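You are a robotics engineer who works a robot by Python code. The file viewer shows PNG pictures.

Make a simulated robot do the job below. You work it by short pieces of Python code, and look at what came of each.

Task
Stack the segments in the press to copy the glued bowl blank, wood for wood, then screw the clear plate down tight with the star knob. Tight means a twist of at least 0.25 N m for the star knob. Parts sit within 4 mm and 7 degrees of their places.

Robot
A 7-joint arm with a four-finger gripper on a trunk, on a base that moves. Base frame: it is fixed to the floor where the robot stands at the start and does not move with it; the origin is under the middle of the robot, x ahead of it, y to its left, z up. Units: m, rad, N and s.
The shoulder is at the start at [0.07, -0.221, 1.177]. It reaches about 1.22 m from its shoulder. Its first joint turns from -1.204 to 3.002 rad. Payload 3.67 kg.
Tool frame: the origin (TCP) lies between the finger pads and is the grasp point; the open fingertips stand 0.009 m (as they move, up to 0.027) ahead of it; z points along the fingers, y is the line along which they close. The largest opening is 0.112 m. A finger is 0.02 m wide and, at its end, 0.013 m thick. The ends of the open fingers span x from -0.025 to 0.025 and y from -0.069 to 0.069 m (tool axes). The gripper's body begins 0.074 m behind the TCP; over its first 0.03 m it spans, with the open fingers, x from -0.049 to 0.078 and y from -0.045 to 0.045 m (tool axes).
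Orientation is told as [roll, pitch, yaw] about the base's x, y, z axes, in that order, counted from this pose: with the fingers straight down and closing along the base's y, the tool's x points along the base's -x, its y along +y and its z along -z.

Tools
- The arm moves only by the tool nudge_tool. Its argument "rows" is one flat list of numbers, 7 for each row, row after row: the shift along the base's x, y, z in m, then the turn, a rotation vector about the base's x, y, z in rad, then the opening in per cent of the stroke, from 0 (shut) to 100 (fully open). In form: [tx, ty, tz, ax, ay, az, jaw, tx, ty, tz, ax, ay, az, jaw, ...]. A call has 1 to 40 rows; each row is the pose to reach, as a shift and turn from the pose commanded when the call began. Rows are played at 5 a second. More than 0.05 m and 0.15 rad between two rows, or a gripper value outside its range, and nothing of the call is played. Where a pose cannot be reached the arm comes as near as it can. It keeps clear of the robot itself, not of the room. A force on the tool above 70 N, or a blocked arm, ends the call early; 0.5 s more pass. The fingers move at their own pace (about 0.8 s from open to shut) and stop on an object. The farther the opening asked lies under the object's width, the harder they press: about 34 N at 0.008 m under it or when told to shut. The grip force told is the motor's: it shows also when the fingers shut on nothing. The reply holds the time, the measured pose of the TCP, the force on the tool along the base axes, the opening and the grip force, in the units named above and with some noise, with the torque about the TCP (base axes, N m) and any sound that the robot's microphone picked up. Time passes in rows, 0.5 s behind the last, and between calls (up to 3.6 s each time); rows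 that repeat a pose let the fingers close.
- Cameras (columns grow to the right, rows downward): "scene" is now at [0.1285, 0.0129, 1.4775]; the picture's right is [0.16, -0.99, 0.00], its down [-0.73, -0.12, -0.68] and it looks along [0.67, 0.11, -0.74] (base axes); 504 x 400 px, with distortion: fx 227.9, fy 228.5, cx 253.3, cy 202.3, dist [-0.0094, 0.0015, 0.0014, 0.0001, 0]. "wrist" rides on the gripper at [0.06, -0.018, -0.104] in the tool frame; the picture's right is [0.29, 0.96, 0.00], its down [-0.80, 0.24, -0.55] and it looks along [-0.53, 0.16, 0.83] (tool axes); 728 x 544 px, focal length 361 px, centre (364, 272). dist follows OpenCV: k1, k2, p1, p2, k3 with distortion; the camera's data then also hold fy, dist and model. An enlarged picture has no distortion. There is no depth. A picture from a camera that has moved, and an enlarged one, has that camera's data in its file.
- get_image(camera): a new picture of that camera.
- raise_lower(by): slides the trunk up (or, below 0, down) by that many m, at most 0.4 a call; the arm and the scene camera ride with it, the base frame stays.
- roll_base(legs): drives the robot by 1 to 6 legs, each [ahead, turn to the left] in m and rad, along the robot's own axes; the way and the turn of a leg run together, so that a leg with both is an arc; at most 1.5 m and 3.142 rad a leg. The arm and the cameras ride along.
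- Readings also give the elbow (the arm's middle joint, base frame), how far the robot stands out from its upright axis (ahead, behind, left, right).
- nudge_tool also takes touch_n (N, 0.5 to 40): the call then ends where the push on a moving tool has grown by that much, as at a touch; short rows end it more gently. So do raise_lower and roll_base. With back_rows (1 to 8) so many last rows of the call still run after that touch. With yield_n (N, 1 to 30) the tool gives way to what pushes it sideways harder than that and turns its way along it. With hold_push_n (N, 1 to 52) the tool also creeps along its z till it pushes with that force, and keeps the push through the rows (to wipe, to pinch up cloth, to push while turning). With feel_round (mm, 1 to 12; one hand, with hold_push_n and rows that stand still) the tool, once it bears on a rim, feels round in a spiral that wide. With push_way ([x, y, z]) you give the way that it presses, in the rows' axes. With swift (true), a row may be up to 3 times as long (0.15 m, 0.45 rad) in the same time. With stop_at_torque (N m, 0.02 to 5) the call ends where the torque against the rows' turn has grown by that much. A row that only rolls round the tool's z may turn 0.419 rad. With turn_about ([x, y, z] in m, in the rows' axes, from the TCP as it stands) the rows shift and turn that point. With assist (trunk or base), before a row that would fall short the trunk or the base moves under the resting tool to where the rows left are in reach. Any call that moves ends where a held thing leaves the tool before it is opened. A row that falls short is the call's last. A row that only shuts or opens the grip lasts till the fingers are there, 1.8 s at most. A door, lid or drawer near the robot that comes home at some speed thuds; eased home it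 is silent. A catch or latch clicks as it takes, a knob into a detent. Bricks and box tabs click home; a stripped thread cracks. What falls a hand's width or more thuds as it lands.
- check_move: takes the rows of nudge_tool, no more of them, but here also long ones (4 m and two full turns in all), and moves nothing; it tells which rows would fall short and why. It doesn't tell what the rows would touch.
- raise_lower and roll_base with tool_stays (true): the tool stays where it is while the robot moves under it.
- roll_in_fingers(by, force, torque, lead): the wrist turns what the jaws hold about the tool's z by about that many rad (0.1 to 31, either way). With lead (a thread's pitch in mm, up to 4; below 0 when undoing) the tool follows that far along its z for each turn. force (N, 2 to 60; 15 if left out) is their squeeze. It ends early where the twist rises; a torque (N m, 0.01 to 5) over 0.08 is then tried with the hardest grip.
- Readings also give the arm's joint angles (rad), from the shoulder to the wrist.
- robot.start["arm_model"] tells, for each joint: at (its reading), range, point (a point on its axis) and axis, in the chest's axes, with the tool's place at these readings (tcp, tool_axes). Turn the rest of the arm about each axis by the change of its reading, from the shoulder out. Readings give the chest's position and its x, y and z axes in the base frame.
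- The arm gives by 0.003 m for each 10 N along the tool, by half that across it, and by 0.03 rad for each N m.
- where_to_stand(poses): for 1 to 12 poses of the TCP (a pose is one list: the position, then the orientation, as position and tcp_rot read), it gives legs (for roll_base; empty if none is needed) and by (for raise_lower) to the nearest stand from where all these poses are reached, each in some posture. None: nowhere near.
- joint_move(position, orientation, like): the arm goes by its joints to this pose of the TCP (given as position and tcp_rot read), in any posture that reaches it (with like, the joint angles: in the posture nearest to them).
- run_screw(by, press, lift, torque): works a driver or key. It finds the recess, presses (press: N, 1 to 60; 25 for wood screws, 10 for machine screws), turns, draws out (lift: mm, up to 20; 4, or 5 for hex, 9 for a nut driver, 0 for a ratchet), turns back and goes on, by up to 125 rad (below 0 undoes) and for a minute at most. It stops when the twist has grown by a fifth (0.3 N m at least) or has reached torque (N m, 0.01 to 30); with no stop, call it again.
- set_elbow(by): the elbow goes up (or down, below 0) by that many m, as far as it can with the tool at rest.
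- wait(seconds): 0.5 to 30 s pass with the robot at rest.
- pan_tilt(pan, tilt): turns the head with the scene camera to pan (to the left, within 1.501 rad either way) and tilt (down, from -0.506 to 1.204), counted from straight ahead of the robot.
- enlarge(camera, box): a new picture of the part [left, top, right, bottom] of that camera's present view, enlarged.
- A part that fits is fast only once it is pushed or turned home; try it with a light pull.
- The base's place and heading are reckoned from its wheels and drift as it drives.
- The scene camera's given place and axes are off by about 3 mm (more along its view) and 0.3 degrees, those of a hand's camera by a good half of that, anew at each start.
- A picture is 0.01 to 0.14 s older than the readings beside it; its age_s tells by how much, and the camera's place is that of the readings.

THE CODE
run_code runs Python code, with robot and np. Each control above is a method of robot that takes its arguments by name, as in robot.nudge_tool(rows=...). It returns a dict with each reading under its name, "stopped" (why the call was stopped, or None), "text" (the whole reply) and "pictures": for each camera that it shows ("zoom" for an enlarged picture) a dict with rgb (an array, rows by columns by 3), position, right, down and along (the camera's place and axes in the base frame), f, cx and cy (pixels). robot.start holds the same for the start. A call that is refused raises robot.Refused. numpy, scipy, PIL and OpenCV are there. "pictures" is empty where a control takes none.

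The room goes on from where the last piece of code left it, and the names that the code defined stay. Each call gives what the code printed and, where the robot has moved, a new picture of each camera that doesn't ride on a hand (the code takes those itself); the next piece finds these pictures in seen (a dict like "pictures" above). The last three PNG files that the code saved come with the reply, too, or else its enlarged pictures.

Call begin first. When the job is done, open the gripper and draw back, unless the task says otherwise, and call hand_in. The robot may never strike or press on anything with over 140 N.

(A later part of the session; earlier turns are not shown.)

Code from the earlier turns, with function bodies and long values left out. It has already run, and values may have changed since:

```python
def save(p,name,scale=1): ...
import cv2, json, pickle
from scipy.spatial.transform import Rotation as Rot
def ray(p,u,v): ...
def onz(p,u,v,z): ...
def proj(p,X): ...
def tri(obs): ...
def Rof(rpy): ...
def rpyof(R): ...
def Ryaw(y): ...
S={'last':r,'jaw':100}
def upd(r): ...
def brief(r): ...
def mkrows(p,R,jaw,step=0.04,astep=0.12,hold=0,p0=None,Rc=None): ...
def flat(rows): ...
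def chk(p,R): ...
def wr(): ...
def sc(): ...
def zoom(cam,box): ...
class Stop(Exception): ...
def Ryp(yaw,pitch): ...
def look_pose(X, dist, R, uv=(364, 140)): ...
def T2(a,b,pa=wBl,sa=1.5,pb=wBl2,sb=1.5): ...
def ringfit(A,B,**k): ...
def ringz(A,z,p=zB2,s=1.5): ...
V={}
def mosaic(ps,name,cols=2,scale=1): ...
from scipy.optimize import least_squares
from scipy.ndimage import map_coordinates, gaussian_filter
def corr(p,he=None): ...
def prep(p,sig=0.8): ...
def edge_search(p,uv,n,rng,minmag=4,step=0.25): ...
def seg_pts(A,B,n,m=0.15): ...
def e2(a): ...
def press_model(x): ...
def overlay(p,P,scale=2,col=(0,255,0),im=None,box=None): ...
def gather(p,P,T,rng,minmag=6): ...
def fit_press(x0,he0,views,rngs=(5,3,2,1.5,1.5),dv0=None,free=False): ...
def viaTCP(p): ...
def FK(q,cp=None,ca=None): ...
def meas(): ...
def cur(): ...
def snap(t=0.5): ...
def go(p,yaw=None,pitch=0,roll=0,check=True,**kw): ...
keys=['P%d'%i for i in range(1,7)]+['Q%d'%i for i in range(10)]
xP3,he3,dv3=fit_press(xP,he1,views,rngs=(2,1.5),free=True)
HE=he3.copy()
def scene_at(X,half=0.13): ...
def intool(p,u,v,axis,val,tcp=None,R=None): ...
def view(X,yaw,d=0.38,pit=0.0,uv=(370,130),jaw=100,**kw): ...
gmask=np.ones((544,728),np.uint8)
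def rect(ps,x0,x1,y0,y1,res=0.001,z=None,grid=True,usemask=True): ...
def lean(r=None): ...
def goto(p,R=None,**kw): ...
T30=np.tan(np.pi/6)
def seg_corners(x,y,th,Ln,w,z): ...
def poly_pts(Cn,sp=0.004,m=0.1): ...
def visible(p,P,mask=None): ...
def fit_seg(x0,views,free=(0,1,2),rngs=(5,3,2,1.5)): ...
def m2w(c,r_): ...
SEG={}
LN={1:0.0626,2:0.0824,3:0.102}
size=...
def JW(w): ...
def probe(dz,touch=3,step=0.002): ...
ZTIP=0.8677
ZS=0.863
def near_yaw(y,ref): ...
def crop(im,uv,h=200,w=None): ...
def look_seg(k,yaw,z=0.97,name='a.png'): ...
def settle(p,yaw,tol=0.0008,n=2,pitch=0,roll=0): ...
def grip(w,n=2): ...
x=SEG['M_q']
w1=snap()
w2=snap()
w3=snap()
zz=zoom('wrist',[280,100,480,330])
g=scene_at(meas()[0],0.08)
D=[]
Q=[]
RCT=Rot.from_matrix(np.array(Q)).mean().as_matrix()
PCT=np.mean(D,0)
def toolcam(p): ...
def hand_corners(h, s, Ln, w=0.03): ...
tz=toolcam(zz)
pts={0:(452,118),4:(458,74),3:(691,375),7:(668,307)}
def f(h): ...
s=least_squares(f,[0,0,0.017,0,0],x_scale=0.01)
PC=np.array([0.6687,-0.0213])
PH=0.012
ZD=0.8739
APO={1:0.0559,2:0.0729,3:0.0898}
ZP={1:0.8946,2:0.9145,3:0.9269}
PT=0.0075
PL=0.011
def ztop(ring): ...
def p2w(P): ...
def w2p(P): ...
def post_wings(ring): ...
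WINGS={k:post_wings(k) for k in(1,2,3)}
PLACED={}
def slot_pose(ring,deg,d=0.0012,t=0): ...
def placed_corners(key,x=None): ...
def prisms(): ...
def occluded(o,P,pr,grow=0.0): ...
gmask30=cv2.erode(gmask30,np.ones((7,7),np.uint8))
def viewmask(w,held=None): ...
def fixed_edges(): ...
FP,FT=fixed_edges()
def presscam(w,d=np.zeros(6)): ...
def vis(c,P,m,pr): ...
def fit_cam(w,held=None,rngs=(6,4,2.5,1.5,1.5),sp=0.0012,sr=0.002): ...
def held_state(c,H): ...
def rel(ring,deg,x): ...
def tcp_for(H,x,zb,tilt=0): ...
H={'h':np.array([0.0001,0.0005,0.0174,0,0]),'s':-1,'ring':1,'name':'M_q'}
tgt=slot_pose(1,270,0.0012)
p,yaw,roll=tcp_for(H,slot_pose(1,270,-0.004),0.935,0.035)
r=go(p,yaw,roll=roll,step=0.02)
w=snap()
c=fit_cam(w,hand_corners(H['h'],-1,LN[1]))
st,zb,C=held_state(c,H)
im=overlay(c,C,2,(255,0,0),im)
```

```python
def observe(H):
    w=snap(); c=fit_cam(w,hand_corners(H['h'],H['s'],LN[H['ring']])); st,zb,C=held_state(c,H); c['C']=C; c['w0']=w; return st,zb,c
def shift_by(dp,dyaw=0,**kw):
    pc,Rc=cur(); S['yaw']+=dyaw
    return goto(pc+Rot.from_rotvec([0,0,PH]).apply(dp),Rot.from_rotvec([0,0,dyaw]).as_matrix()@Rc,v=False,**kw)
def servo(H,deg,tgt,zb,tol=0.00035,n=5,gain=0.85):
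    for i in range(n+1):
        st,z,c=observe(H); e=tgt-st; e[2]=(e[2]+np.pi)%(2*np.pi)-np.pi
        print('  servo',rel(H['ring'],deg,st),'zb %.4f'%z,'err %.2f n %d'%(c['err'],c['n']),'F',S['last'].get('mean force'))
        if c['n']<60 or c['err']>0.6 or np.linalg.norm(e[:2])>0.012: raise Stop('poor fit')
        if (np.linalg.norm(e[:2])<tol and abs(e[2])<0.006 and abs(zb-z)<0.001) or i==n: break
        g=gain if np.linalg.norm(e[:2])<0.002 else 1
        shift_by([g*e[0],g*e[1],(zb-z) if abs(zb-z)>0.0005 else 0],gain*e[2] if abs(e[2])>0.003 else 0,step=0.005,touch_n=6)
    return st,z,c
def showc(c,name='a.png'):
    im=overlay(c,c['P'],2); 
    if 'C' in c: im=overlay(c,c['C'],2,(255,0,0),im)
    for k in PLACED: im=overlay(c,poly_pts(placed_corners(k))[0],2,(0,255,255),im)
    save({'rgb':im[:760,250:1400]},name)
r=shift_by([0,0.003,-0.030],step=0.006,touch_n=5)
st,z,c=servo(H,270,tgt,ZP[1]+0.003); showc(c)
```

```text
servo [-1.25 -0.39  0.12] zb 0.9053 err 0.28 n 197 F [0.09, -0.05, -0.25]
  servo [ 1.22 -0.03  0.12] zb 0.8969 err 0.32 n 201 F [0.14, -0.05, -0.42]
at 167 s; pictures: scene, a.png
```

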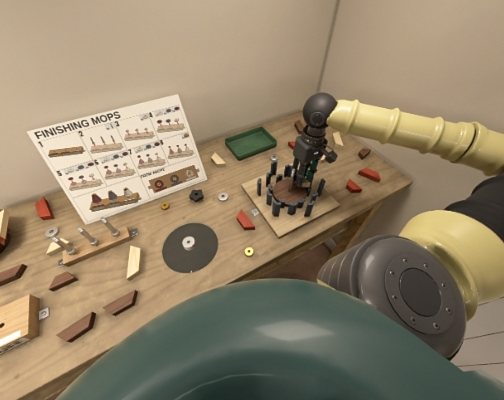

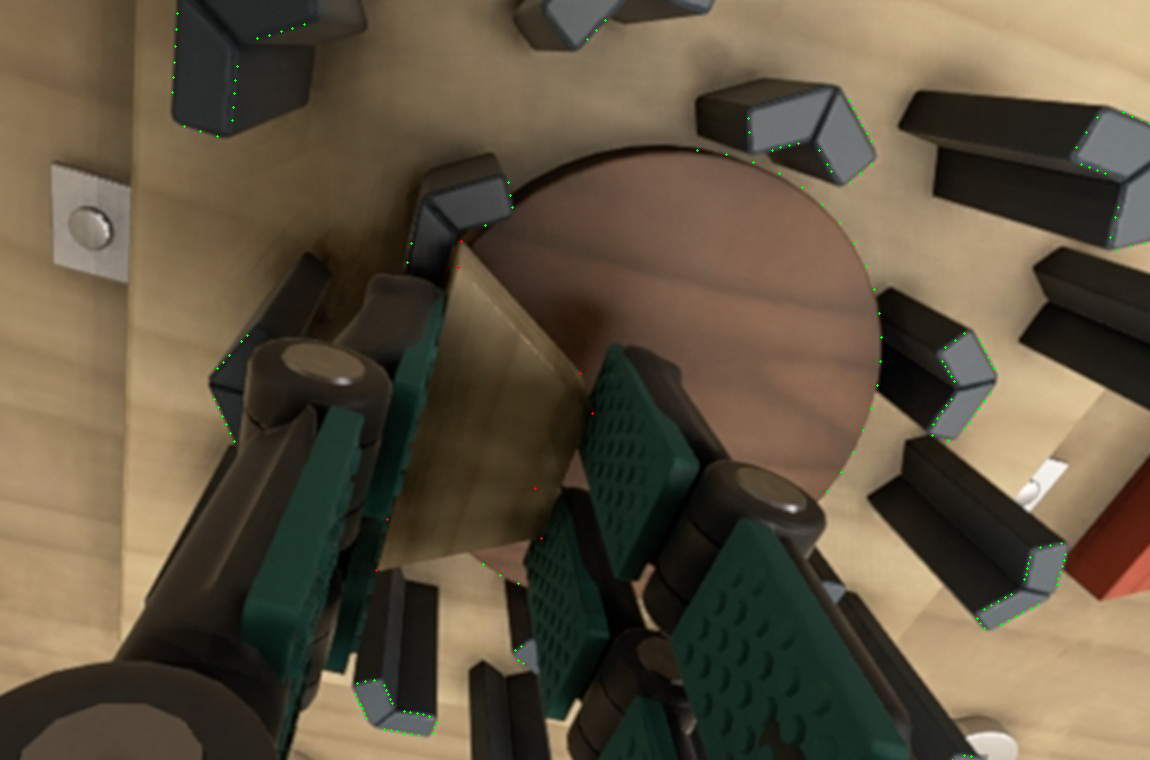

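```python
z0=meas()[0][2]
r=shift_by([0,0,-0.016],step=0.001,touch_n=3,ok=True); print('went',z0-meas()[0][2])
st,z,c=observe(H); print(rel(1,270,st),z,S['last']['mean force'],c['err'],c['n'])
save(zoom('wrist',[280,60,480,290]),'a.png',1.5); save(scene_at(meas()[0],0.08),'b.png',2)
```

```text
t 171.4 p [ 0.6696 -0.0628  0.9202] rot [ 0.04  -0.002  0.016] F [1.4, 1.5, 2.9] T [-0.01, 0.05, 0.02] w 0.03 g 20.8 stop: stopped in row 17: the force on the tool changed by as much as was asked; the commanded pose now lies on the row's line, as far along as the tool got
went 0.014000000000000012
[ 1.01 -0.03  0.14] 0.883296519582876 [1.14, 0.4, 2.37] 0.35146728338359756 192
at 172 s; pictures: scene, a.png, b.png
```

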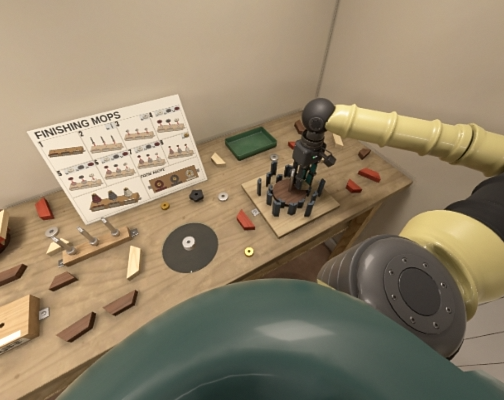

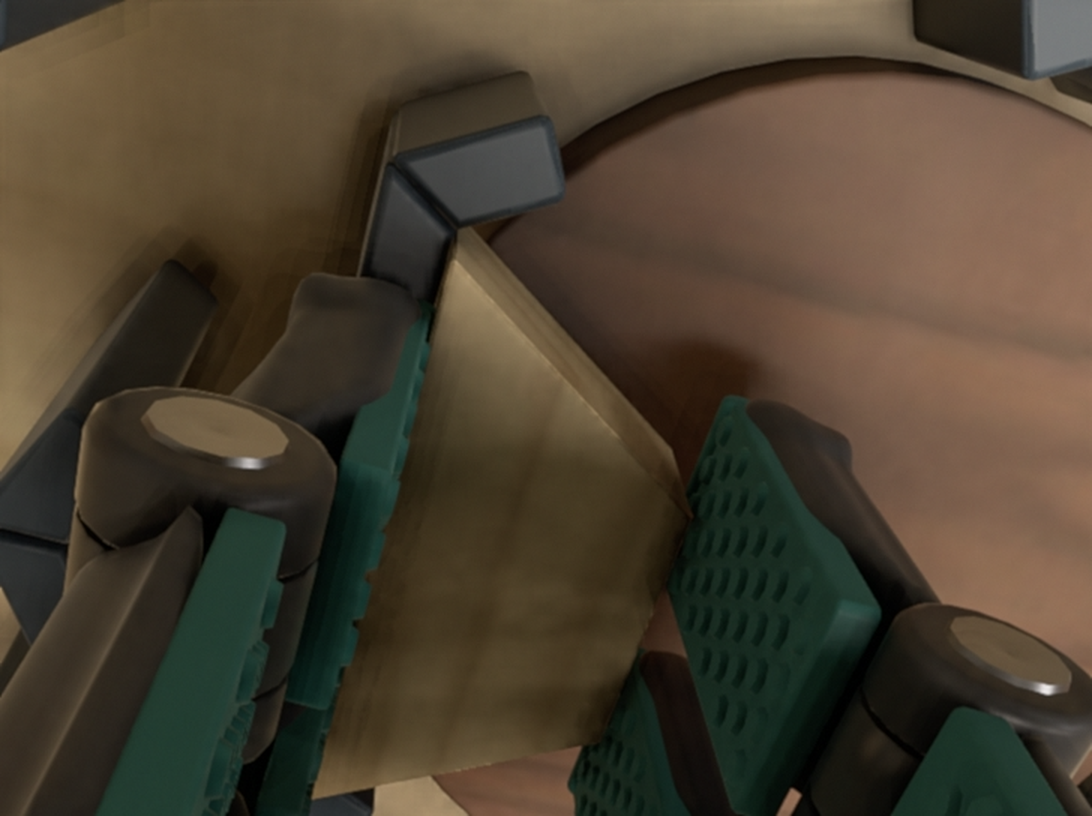

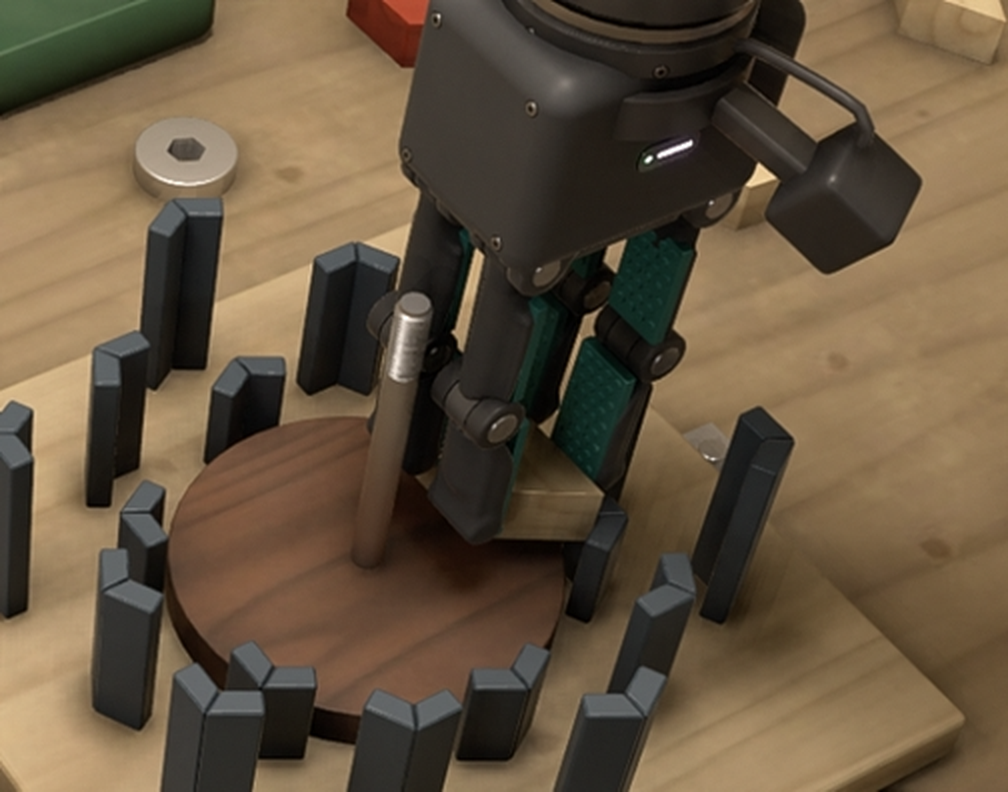

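```python
shift_by([0,0,0.0012],hold=2); print(S['last'].get('mean force'))
r=shift_by(0.003*e2(np.radians(270)),step=0.0004,touch_n=2,ok=True)
st,z,c=observe(H); print(rel(1,270,st),z,S['last']['mean force'],c['err'],c['n'])
r=grip(0.0335,3); brief(r); print(r.get('mean force'), 'sound' in r['text'])
w=snap(); save(zoom('wrist',[280,60,480,290]),'a.png',1.5)
r=shift_by([0,-0.0015,0.012],step=0.004,touch_n=5)
r=shift_by([0,-0.004,0.10],step=0.02)
save(scene_at([PC[0],PC[1],0.9],0.1),'b.png',2)
```

```text
[0.38, 1.87, -1.02]
t 174.2 p [ 0.6692 -0.0623  0.9221] rot [ 0.044 -0.002  0.015] F [0.4, 2.8, -0.2] T [0.1, 0.08, -0.1] w 0.03 g 20.8 stop: stopped in row 5: the force on the tool changed by as much as was asked; the commanded pose now lies on the row's line, as far along as the tool got
[ 0.93 -0.11  0.08] 0.8846551957757032 [0.45, 1.96, 0.41] 0.33783066189913846 186
t 175.6 p [ 0.6693 -0.0643  0.921 ] rot [ 0.039 -0.002  0.014] F [0.9, 1.0, -0.1] T [0.03, 0.01, 0.0] w 0.0336 g 0.0 stop: None
[0.16, 0.42, 0.16] False
at 179 s; pictures: scene, a.png, b.png
```

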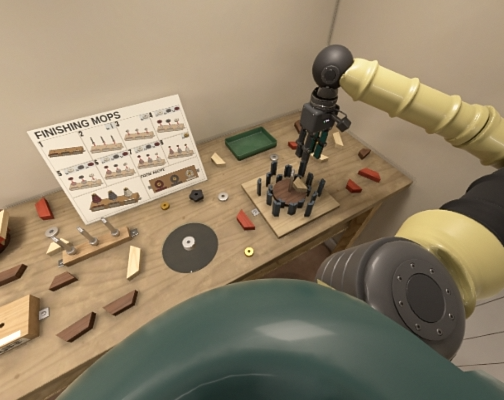

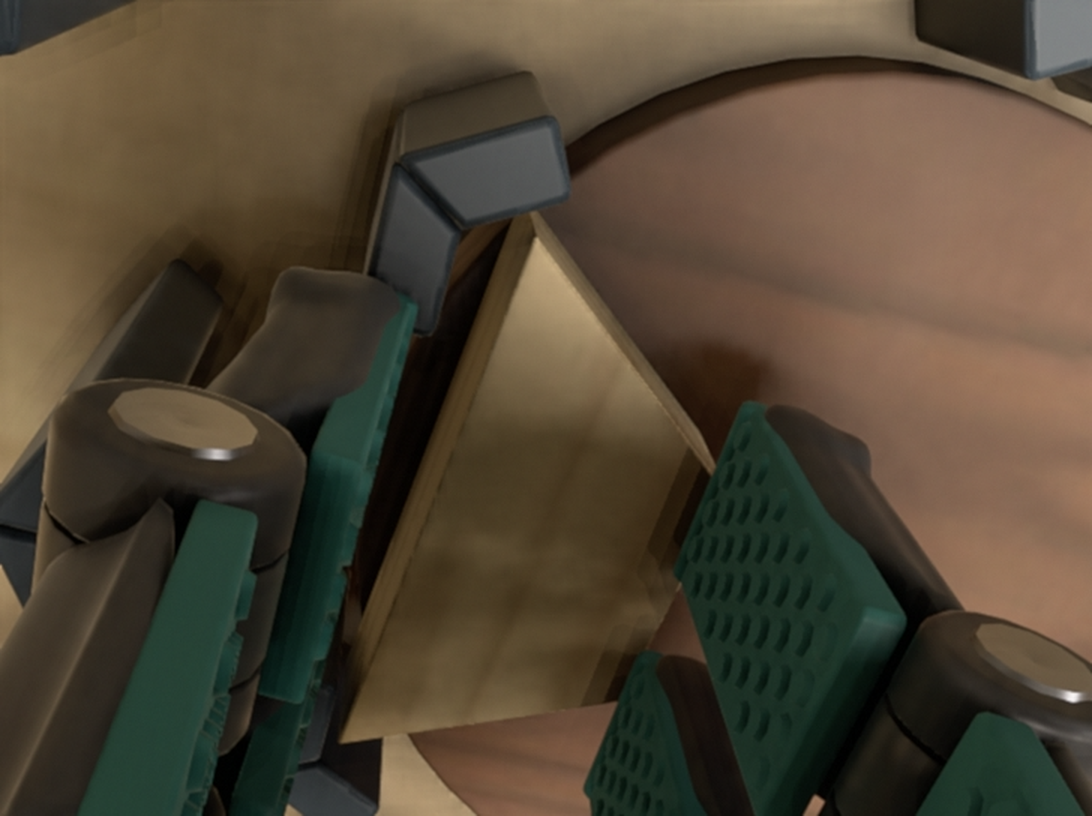

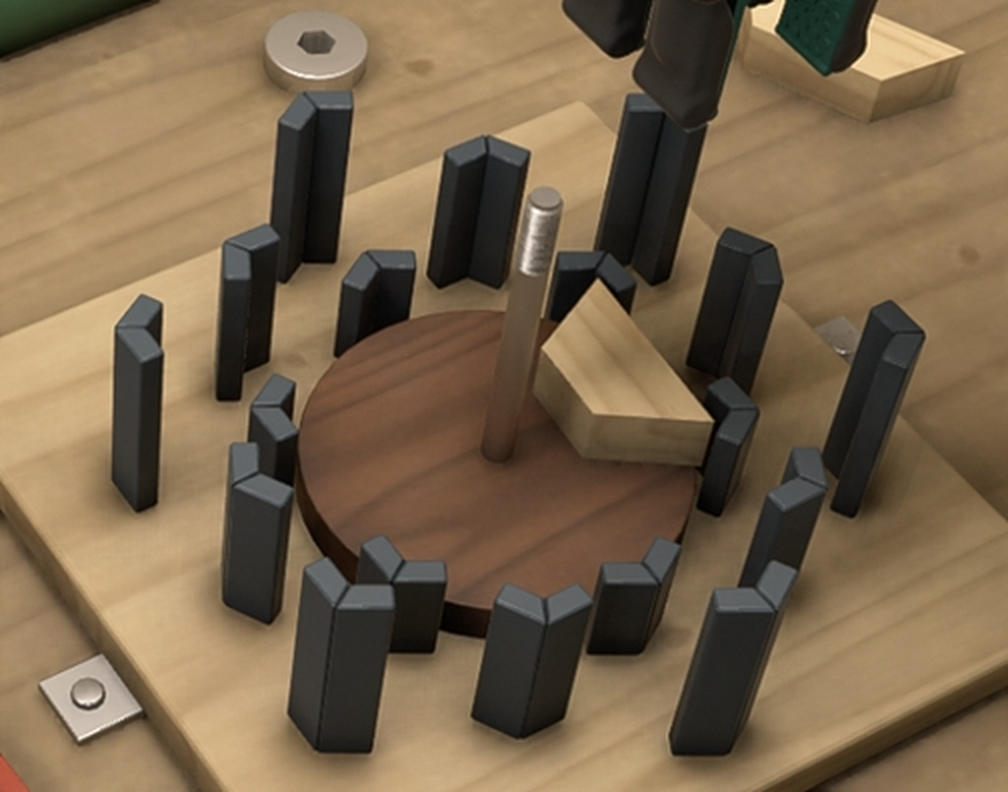

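```python
def fit_placed(cs,key,rngs=(4,2.5,1.5,1.5),free_z=False):
    x=np.r_[PLACED[key],ztop(key[0])]; x0=x.copy(); nf=4 if free_z else 3
    cor=lambda x: seg_corners(x[0],x[1],x[2],LN[key[0]],0.03,x[3])
    for rng in rngs:
        PLACED[key]=x[:3].copy(); pr=prisms(); P,T=poly_pts(cor(x)); ob=[]
        for c in cs:
            v=vis(c,P,c['mask'],pr); q,n,ok=gather(c,P,T,rng,3); ob.append((q,n,ok&v))
        def f(y):
            xx=x.copy(); xx[:nf]=y; P,_=poly_pts(cor(xx))
            return np.concatenate([((proj(c,P[ok])-q[ok])*n[ok]).sum(1) for c,(q,n,ok) in zip(cs,ob) if ok.any()]+[(xx-x0)[:3]/[0.004,0.004,0.1]])
        s=least_squares(f,x[:nf],x_scale=0.01,loss='cauchy',f_scale=0.6,max_nfev=15); x[:nf]=s.x
    PLACED[key]=x[:3].copy()
    print(key,'d,t,ang',rel(key[0],key[1],x),'z %.4f'%x[3],'err %.2f n %d'%(np.median(abs(s.fun)),len(s.fun)))
    return x
def press_view(yaw,d=0.27,uv=(372,160),X=None):
    X=np.r_[PC,0.885] if X is None else X
    p=look_pose(X,d,Ryaw(yaw),uv=uv); p[2]=max(p[2],1.025); go(p,yaw,jaw=100,v=False); w=snap(); c=fit_cam(w); c['w0']=w; print('view err %.2f n %d'%(c['err'],c['n']),(c['d']*1000).round(1)); return c
PLACED[(1,270)]=slot_pose(1,270,0.006)
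r=shift_by([0,0,0.02])
c1=press_view(0.0); c2=press_view(1.57)
fit_placed([c1,c2],(1,270),rngs=(10,6,3,2,1.5),free_z=True)
showc(c1,'a.png'); showc(c2,'b.png')
```

```text
view err 0.19 n 489 [ 2.9 -0.4 -0.8 -1.2  1.5  1.4]
view err 0.17 n 483 [-0.4 -0.8  0.2 -0.5  0.2  3.4]
(1, 270) d,t,ang [ 4.41 -1.21 -4.66] z 0.8962 err 0.19 n 77
at 185 s; pictures: scene, a.png, b.png
```

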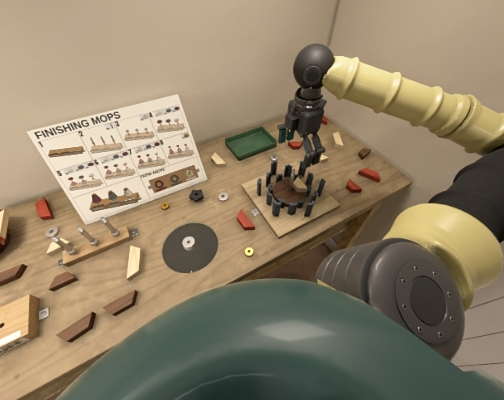

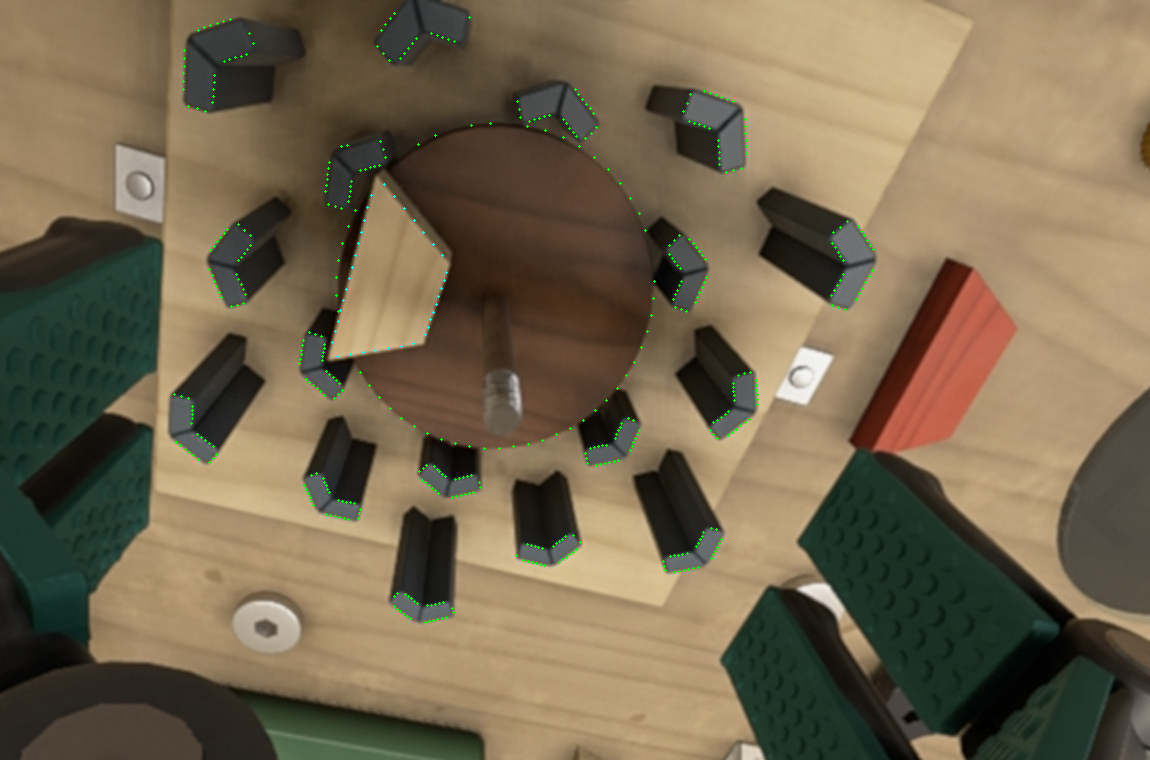

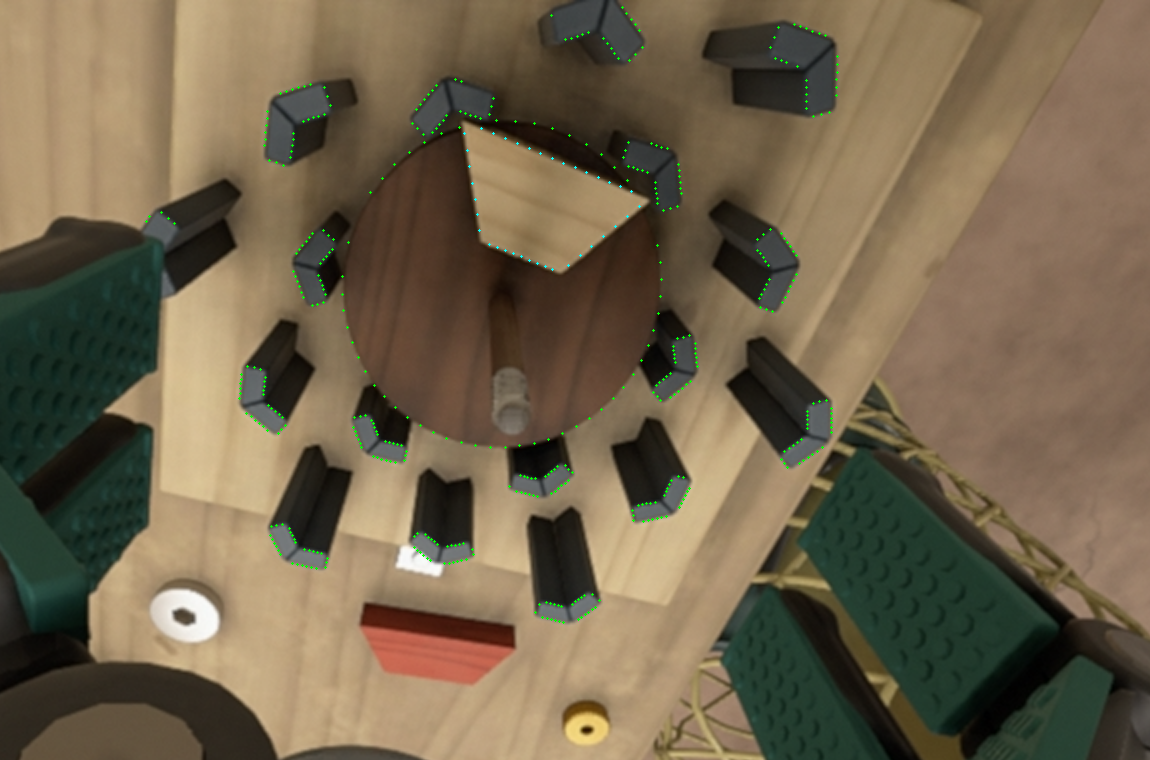

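```python
ZD_TOP=0.8760
def ztop(ring): return ZD_TOP+0.02*ring
TIP=0.0264
def drag(key,dist=0.007,rad=None,press=3.0,tilt=0.05,tang=0.0,tdir=0.0,approach=True,leave=True):
    ring,deg=key; al=np.radians(deg); x=PLACED[key]
    rad=x[:2]@e2(al)[:2]-0.003 if rad is None else rad
    s=-1; yaw=near_yaw(al+PH+np.pi/2,S['yaw'])
    if yaw>3.5 or yaw<-1.8 or abs(yaw-S['yaw'])>1.7:
        y2=near_yaw(al+PH-np.pi/2,S['yaw'])
        if -1.8<y2<3.5: yaw=y2; s=1
        else: yaw=near_yaw(yaw,0.85)
    roll=-s*tilt; R=Rof([roll,0,yaw]); tip=p2w(rad*e2(al)+tang*e2(al+np.pi/2)+[0,0,ztop(ring)])[0]; p=tip-R@[0,0,TIP]; out=e2(al+PH)
    if approach:
        go([p[0]+0.006*out[0],p[1]+0.006*out[1],1.025],yaw,roll=roll,jaw=1,v=False,hold=1)
        go(p+[0,0,0.04]+0.005*out,yaw,roll=roll,v=False,step=0.02)
    go(p+[0,0,0.005],yaw,roll=roll,v=False,step=0.006,touch_n=5); settle(p+[0,0,0.005],yaw,roll=roll,tol=0.001,n=1)
    r=shift_by([0,0,-0.010],step=0.001,touch_n=2,ok=True); print('tip z',meas()[0][2]-TIP,'expected',ztop(ring))
    f=upd(robot.wait(seconds=0.5))['mean force']
    r=shift_by([0,0,-(press-f[2])/3000],hold=2); print(r.get('mean force'))
    n=int(np.ceil(dist/0.002))
    for i in range(n):
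        r=shift_by(dist/n*e2(al+tdir),step=0.0007,hold=2); F=np.array(r['mean force']); print('  ',(F@out).round(2),F[2],meas()[0])
        if F[2]<press*0.5 or F[2]>press*1.7: shift_by([0,0,-(press-F[2])/3000])
    shift_by(-0.0004*e2(al+tdir)+[0,0,0.003],step=0.0008); 
    if leave: shift_by(0.004*e2(al)+[0,0,0.03],step=0.01); go(np.r_[cur()[0][:2],1.025],v=False,step=0.03)
drag((1,270),0.008)
PLACED[(1,270)]=slot_pose(1,270,0.001)
c1=press_view(0.0); fit_placed([c1],(1,270),rngs=(8,5,3,2,1.5)); showc(c1,'a.png')
```

```text
tip z 0.8922 expected 0.896
[-0.01, 0.27, 0.56]
   -0.2 1.04 [ 0.6692 -0.0592  0.917 ]
   -1.49 4.1 [ 0.6687 -0.0604  0.9185]
   -1.85 3.61 [ 0.6699 -0.0625  0.9173]
   0.04 1.15 [ 0.6689 -0.0634  0.9181]
view err 0.18 n 490 [ 0.3 -0.1 -0.4 -1.8 -0.   1.7]
(1, 270) d,t,ang [ 2.12 -1.81 -2.8 ] z 0.8960 err 0.16 n 40
at 205 s; pictures: scene, a.png
```

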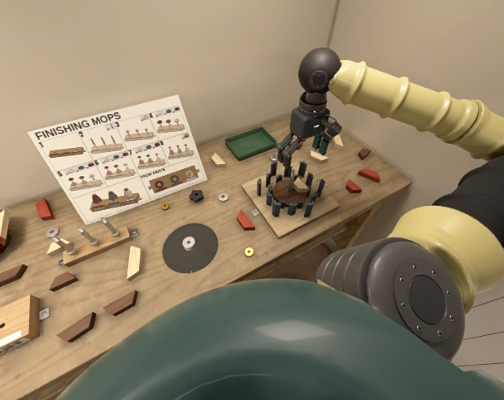

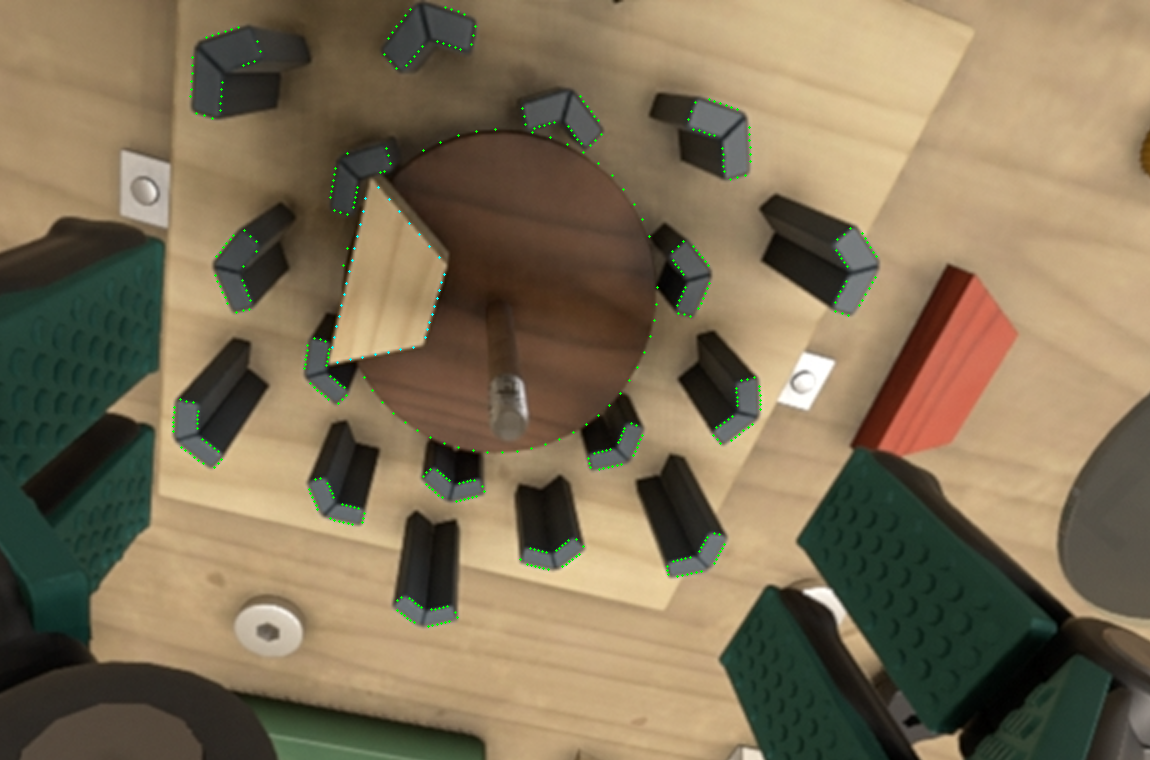

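```python
TIPC=0.0225  # TCP height above a surface (in picture heights) when shut tips touch it
def drag(key,dist=0.005,rad=None,press=4.0,tilt=0.04,tang=0.0,tdir=0.0,dyaw=0.0):
    ring,deg=key; al=np.radians(deg); x=PLACED[key]
    rad=x[:2]@e2(al)[:2]-0.004 if rad is None else rad
    opts=[(abs(y-S['yaw']),y,s) for s in(-1,1) for y in [near_yaw(al+PH-s*np.pi/2,0.85)] if -1.8<y<3.5]; _,yaw,s=min(opts)
    roll=-s*tilt; R=Rof([roll,0,yaw]); tip=p2w(rad*e2(al)+tang*e2(al+np.pi/2)+[0,0,ztop(ring)])[0]; p=tip-R@[0,0,TIPC]; out=e2(al+PH)
    go([p[0]+0.006*out[0],p[1]+0.006*out[1],1.025],yaw,roll=roll,jaw=1,v=False,hold=1)
    go(p+[0,0,0.04]+0.005*out,yaw,roll=roll,v=False,step=0.02)
    go(p+[0,0,0.005],yaw,roll=roll,v=False,step=0.006,touch_n=5); settle(p+[0,0,0.005],yaw,roll=roll,tol=0.001,n=1)
    r=shift_by([0,0,-0.010],step=0.001,touch_n=2,ok=True); print('tip z',meas()[0][2]-TIPC,'expected',ztop(ring))
    d=dist*e2(al+PH+tdir); n=int(np.ceil(dist/0.0006))
    rows=[[0]*6+[S['jaw']]]*4+[list(d*k/n)+[0,0,dyaw*k/n,S['jaw']] for k in range(1,n+1)]; rows+=[rows[-1]]*3
    r=upd(robot.nudge_tool(rows=flat(rows),hold_push_n=press)); S['cmd']=None; brief(r); print(r.get('mean force'))
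    shift_by([0,0,0.003],step=0.0008); shift_by(0.004*e2(al)+[0,0,0.03],step=0.01); go(np.r_[cur()[0][:2],1.025],v=False,step=0.03)
drag((1,270),0.005,tdir=0.3,tang=-0.002)
PLACED[(1,270)]=slot_pose(1,270,0.001)
c1=press_view(0.0); fit_placed([c1],(1,270),rngs=(8,5,3,2,1.5)); showc(c1,'a.png')
```

```text
LEAN [0.0009, -0.005, 1.0]
Traceback (most recent call last):
  File "code43", line 16, in <module>
    drag((1,270),0.005,tdir=0.3,tang=-0.002)
    ~~~~^^^^^^^^^^^^^^^^^^^^^^^^^^^^^^^^^^^^
  File "code43", line 8, in drag
    go([p[0]+0.006*out[0],p[1]+0.006*out[1],1.025],yaw,roll=roll,jaw=1,v=False,hold=1)
    ~~^^^^^^^^^^^^^^^^^^^^^^^^^^^^^^^^^^^^^^^^^^^^^^^^^^^^^^^^^^^^^^^^^^^^^^^^^^^^^^^^
  File "code23", line 11, in go
    try: r=goto(pk,R,**kw)
           ~~~~^^^^^^^^^^^
  File "code30", line 25, in goto
    if lean(r)>0.004: print('LEAN',r['chest axes'][2]); raise Stop('lean')
                                                        ^^^^^^^^^^^^^^^^^^
Stop: lean
at 206 s; pictures: scene
```

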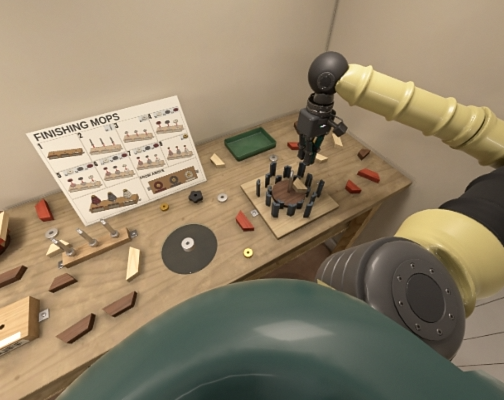

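```python
r=upd(robot.wait(seconds=1.0)); print(lean())
go([0.70,0.22,1.10],0.6,jaw=100,step=0.025)
r=upd(robot.set_elbow(by=0.15)); print(r['text'])
```

```text
0.0001414213562373095
t 210.0 p [0.7009 0.2201 1.0998] rot [-0.001  0.01   0.594] F [0.0, -0.8, -0.3] T [-0.01, 0.01, 0.0] w 0.1121 g 0.1 stop: None
t: 212.4
position: [0.7007, 0.2211, 1.1015]
tcp_rot: [0.006, 0.006, 0.601]
force: [-0.5, 0.4, 0.3]
ft_torque: [0.01, -0.01, 0.0]
gripper_width: 0.1121
grip_force: 0.1
joint angles: [2.536, 1.025, 0.841, 2.34, -1.136, -1.379, 0.691]
elbow: [0.5413, -0.224, 1.4012]
trunk travel left (down, up): [-0.622, 0.218]
robot x, y, heading: [0.1626, 0.3648, 0.195]
stands out: [0.562, 0.28, 0.3, 0.743]
chest position: [0.162, 0.3633, 1.1733]
chest axes: [[0.9807, 0.1957, -0.0004], [-0.1957, 0.9807, 0.0008], [0.0005, -0.0008, 1.0]]
head pan, tilt: [-0.7, 0.901]
stops so far: 2
at 212 s; pictures: scene
```

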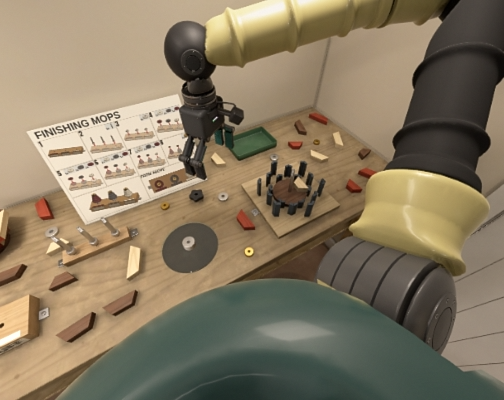

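```python
SEGP={k:np.r_[w2p([x[0],x[1],0])[0,:2],x[2]-PH] for k,x in SEG.items()}
def seg_world(k):
    x=SEGP[k]; return np.r_[p2w([x[0],x[1],0])[0,:2],x[2]+PH,LN[size[k]],0.03,ZS]
def turn_to(h,ahead=0.0):
    h0=S['last']['robot x, y, heading'][2]; legs=[[0,float(h-h0)]] if abs(h-h0)>0.01 else []
    if ahead: legs.append([float(ahead),0])
    r=upd(robot.roll_base(legs=legs)); S['cmd']=None; S['yaw']=near_yaw(r['tcp_rot'][2],S['yaw']+h-h0)
    print('base',r['robot x, y, heading'],r['stopped'],'elbow',r['elbow'],'lean %.4f'%lean())
    if r['stopped']: raise Stop(r['stopped'])
def gradimg(w,sig=1.5):
    im=gaussian_filter(np.asarray(w['rgb']).astype(float),(sig,sig,0)); return np.gradient(im,axis=1),np.gradient(im,axis=0)
def coarse(c,P,T,mask,rng,step,angs=(0,),ctr=None,cap=12):
    gx,gy=gradimg(c); best=[]; ctr=P.mean(0) if ctr is None else ctr
    for a in angs:
        Rz=Rot.from_rotvec([0,0,a]).as_matrix(); Pa=(P-ctr)@Rz.T+ctr; Ta=T@Rz.T
        uv=proj(c,Pa); t=proj(c,Pa+Ta*1e-4)-uv; t/=np.linalg.norm(t,axis=1)[:,None]
        for dx in np.arange(-rng,rng+1e-9,step):
            for dy in np.arange(-rng,rng+1e-9,step):
                uv=np.rint(proj(c,Pa+[dx,dy,0])).astype(int); ok=(uv>=0).all(1)&(uv[:,0]<728)&(uv[:,1]<544); ok[ok]=mask[uv[ok,1],uv[ok,0]]>0
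                u,v=uv[ok].T; g=np.linalg.norm(-gx[v,u]*t[ok,1:2]+gy[v,u]*t[ok,0:1],axis=1)-np.linalg.norm(gx[v,u]*t[ok,0:1]+gy[v,u]*t[ok,1:2],axis=1)
                best.append((np.clip(g,-cap,cap).sum()/max(ok.sum(),0.5*len(P)),dx,dy,a))
    best.sort(reverse=True); b=best[0]; second=next((x for x in best if np.hypot(x[1]-b[1],x[2]-b[2])>0.005),(0,))
    return b,second[0]
def relocate(w,held=None,rng=0.024):
    global PC,PH
    m=viewmask(w,held); c=presscam(w); v=~occluded(c['position'],FP,prisms())
    b,s2_=coarse(c,FP[v],FT[v],m,rng,0.0015,angs=(-0.025,0,0.025),ctr=np.zeros(3))
    PC=p2w([b[1],b[2],0])[0,:2]; PH+=b[3]
    for it in range(2):
        c=fit_cam(w,held,sp=0.003,sr=0.01); c0=presscam(w)
        Rf=np.array([c['right'],c['down'],c['along']]).T; R0_=np.array([c0['right'],c0['down'],c0['along']]).T; dR=R0_@Rf.T
        o=c0['position']+dR@(np.array([0,0,0.9])-c['position']); PC=p2w(o)[0,:2]; PH+=Rot.from_matrix(dR).as_rotvec()[2]
    c=fit_cam(w,held); c['w0']=w
    print('press',PC,'%.4f'%PH,'score %.1f/%.1f'%(b[0],s2_),'err %.2f n %d'%(c['err'],c['n']))
    if c['err']>0.45 or c['n']<120: raise Stop('poor relocation')
    return c
turn_to(-0.25); upd(robot.pan_tilt(pan=-0.4,tilt=0.85))
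p=look_pose(np.r_[PC,0.885],0.30,Ryaw(0),uv=(372,160)); r=go(p,0); print(r['joint angles'],r['elbow'],lean())
c=relocate(snap()); showc(c)
```

```text
base [0.1593, 0.3642, -0.262] None elbow [0.2333, -0.3352, 1.4013] lean 0.0004
t 216.9 p [ 0.6487 -0.0349  1.0684] rot [ 0.004 -0.002  0.   ] F [-0.8, -0.2, 0.3] T [0.04, -0.02, 0.01] w 0.1121 g 0.1 stop: None
[2.438, 0.953, 0.799, 2.201, -1.196, -1.299, 0.74] [0.2832, -0.3231, 1.4003] 0.001063014581273465
press [ 0.6623 -0.0295] -0.0009 score 8.6/2.2 err 0.19 n 493
at 217 s; pictures: scene, a.png
```

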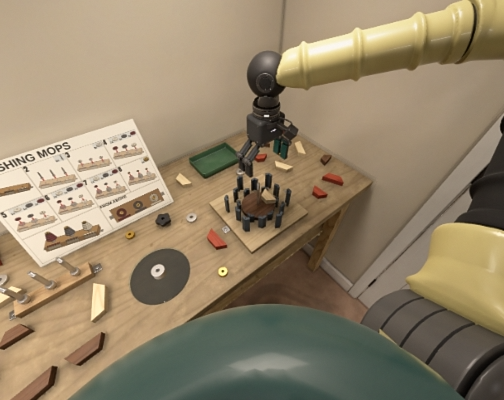

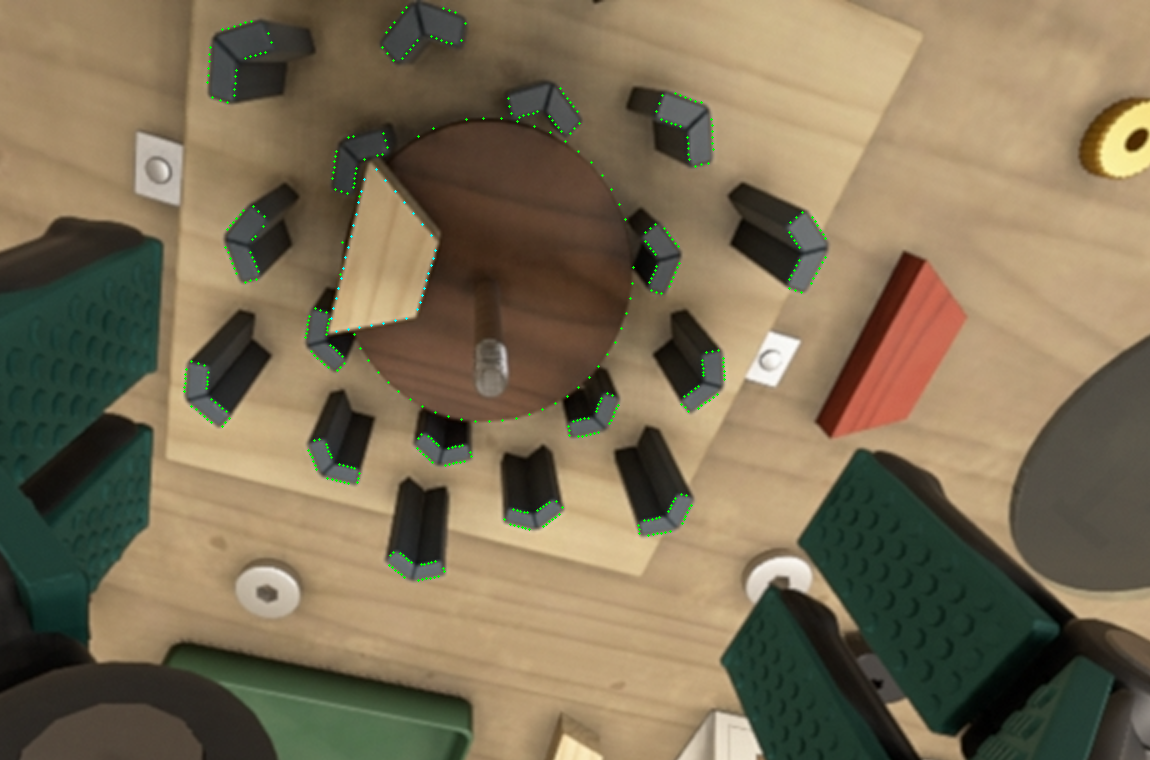

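```python
drag((1,270),0.005,tdir=0.3,tang=-0.002)
PLACED[(1,270)]=slot_pose(1,270,0.001)
c1=press_view(0.0); fit_placed([c1],(1,270),rngs=(8,5,3,2,1.5)); showc(c1,'a.png'); print(S['last']['chest axes'],S['last']['elbow'])
```

```text
t 223.6 p [ 0.6591 -0.0654  0.9171] rot [0.041 0.001 0.   ] F [0.8, -1.7, 1.3] T [-0.01, 0.01, 0.0] w 0.0 g 25.2 stop: stopped in row 9: the force on the tool changed by as much as was asked; the commanded pose now lies on the row's line, as far along as the tool got
tip z 0.8946000000000001 expected 0.896
t 227.1 p [ 0.6608 -0.0699  0.9175] rot [0.041 0.001 0.002] F [1.1, 0.6, 5.5] T [-0.03, 0.03, 0.01] w 0.0 g 24.6 stop: None
[-0.65, 1.34, 3.55]
view err 0.18 n 475 [ 0.1  0.8  0.2 -2.1  0.5  0.6]
(1, 270) d,t,ang [ 1.39 -1.32 -1.61] z 0.8960 err 0.11 n 40
[[0.9642, -0.2652, -0.0002], [0.2652, 0.9642, 0.0007], [0.0, -0.0007, 1.0]] [0.2876, -0.3242, 1.4002]
at 232 s; pictures: scene, a.png
```

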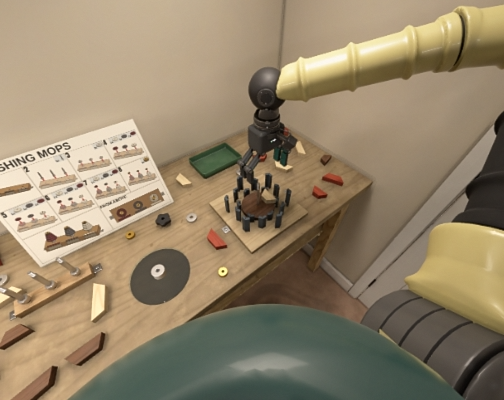

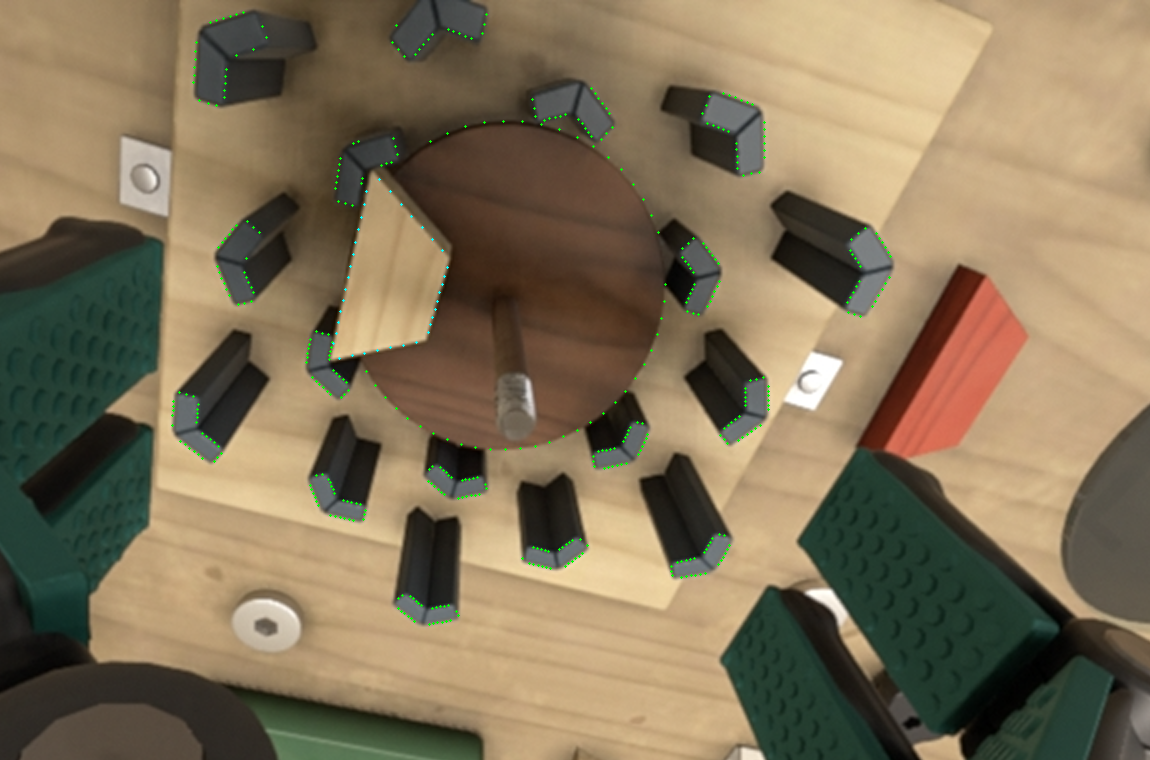

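```python
drag((1,270),0.004,tdir=0.9,tang=-0.003,press=6,dyaw=0.03)
PLACED[(1,270)]=slot_pose(1,270,0.001)
c1=press_view(0.0); c2=press_view(1.57); fit_placed([c1],(1,270),rngs=(8,5,3,2,1.5)); fit_placed([c2],(1,270));fit_placed([c1,c2],(1,270),free_z=True); save(zoom('wrist',[320,30,480,150]),'a.png',1.5)
```

```text
t 238.7 p [ 0.6594 -0.0662  0.9179] rot [ 0.04   0.004 -0.003] F [0.1, 0.1, 0.6] T [-0.07, -0.05, -0.02] w 0.0 g 28.1 stop: stopped in row 9: the force on the tool changed by as much as was asked; the commanded pose now lies on the row's line, as far along as the tool got
tip z 0.8954000000000001 expected 0.896
t 241.8 p [ 0.6615 -0.068   0.9172] rot [0.042 0.    0.024] F [-2.4, 2.2, 4.6] T [0.04, 0.03, 0.0] w 0.0 g 27.7 stop: None
[-2.37, 1.66, 6.16]
view err 0.19 n 478 [-0.7 -1.2 -0.5 -1.5  0.2  0.2]
view err 0.17 n 474 [ 0.7 -2.3  1.  -1.8  0.7  0.8]
(1, 270) d,t,ang [ 1.09  0.86 -0.16] z 0.8960 err 0.12 n 40
(1, 270) d,t,ang [ 0.98  1.07 -0.11] z 0.8960 err 0.18 n 40
(1, 270) d,t,ang [ 1.04  0.98 -0.14] z 0.8958 err 0.17 n 77
at 250 s; pictures: scene, a.png
```

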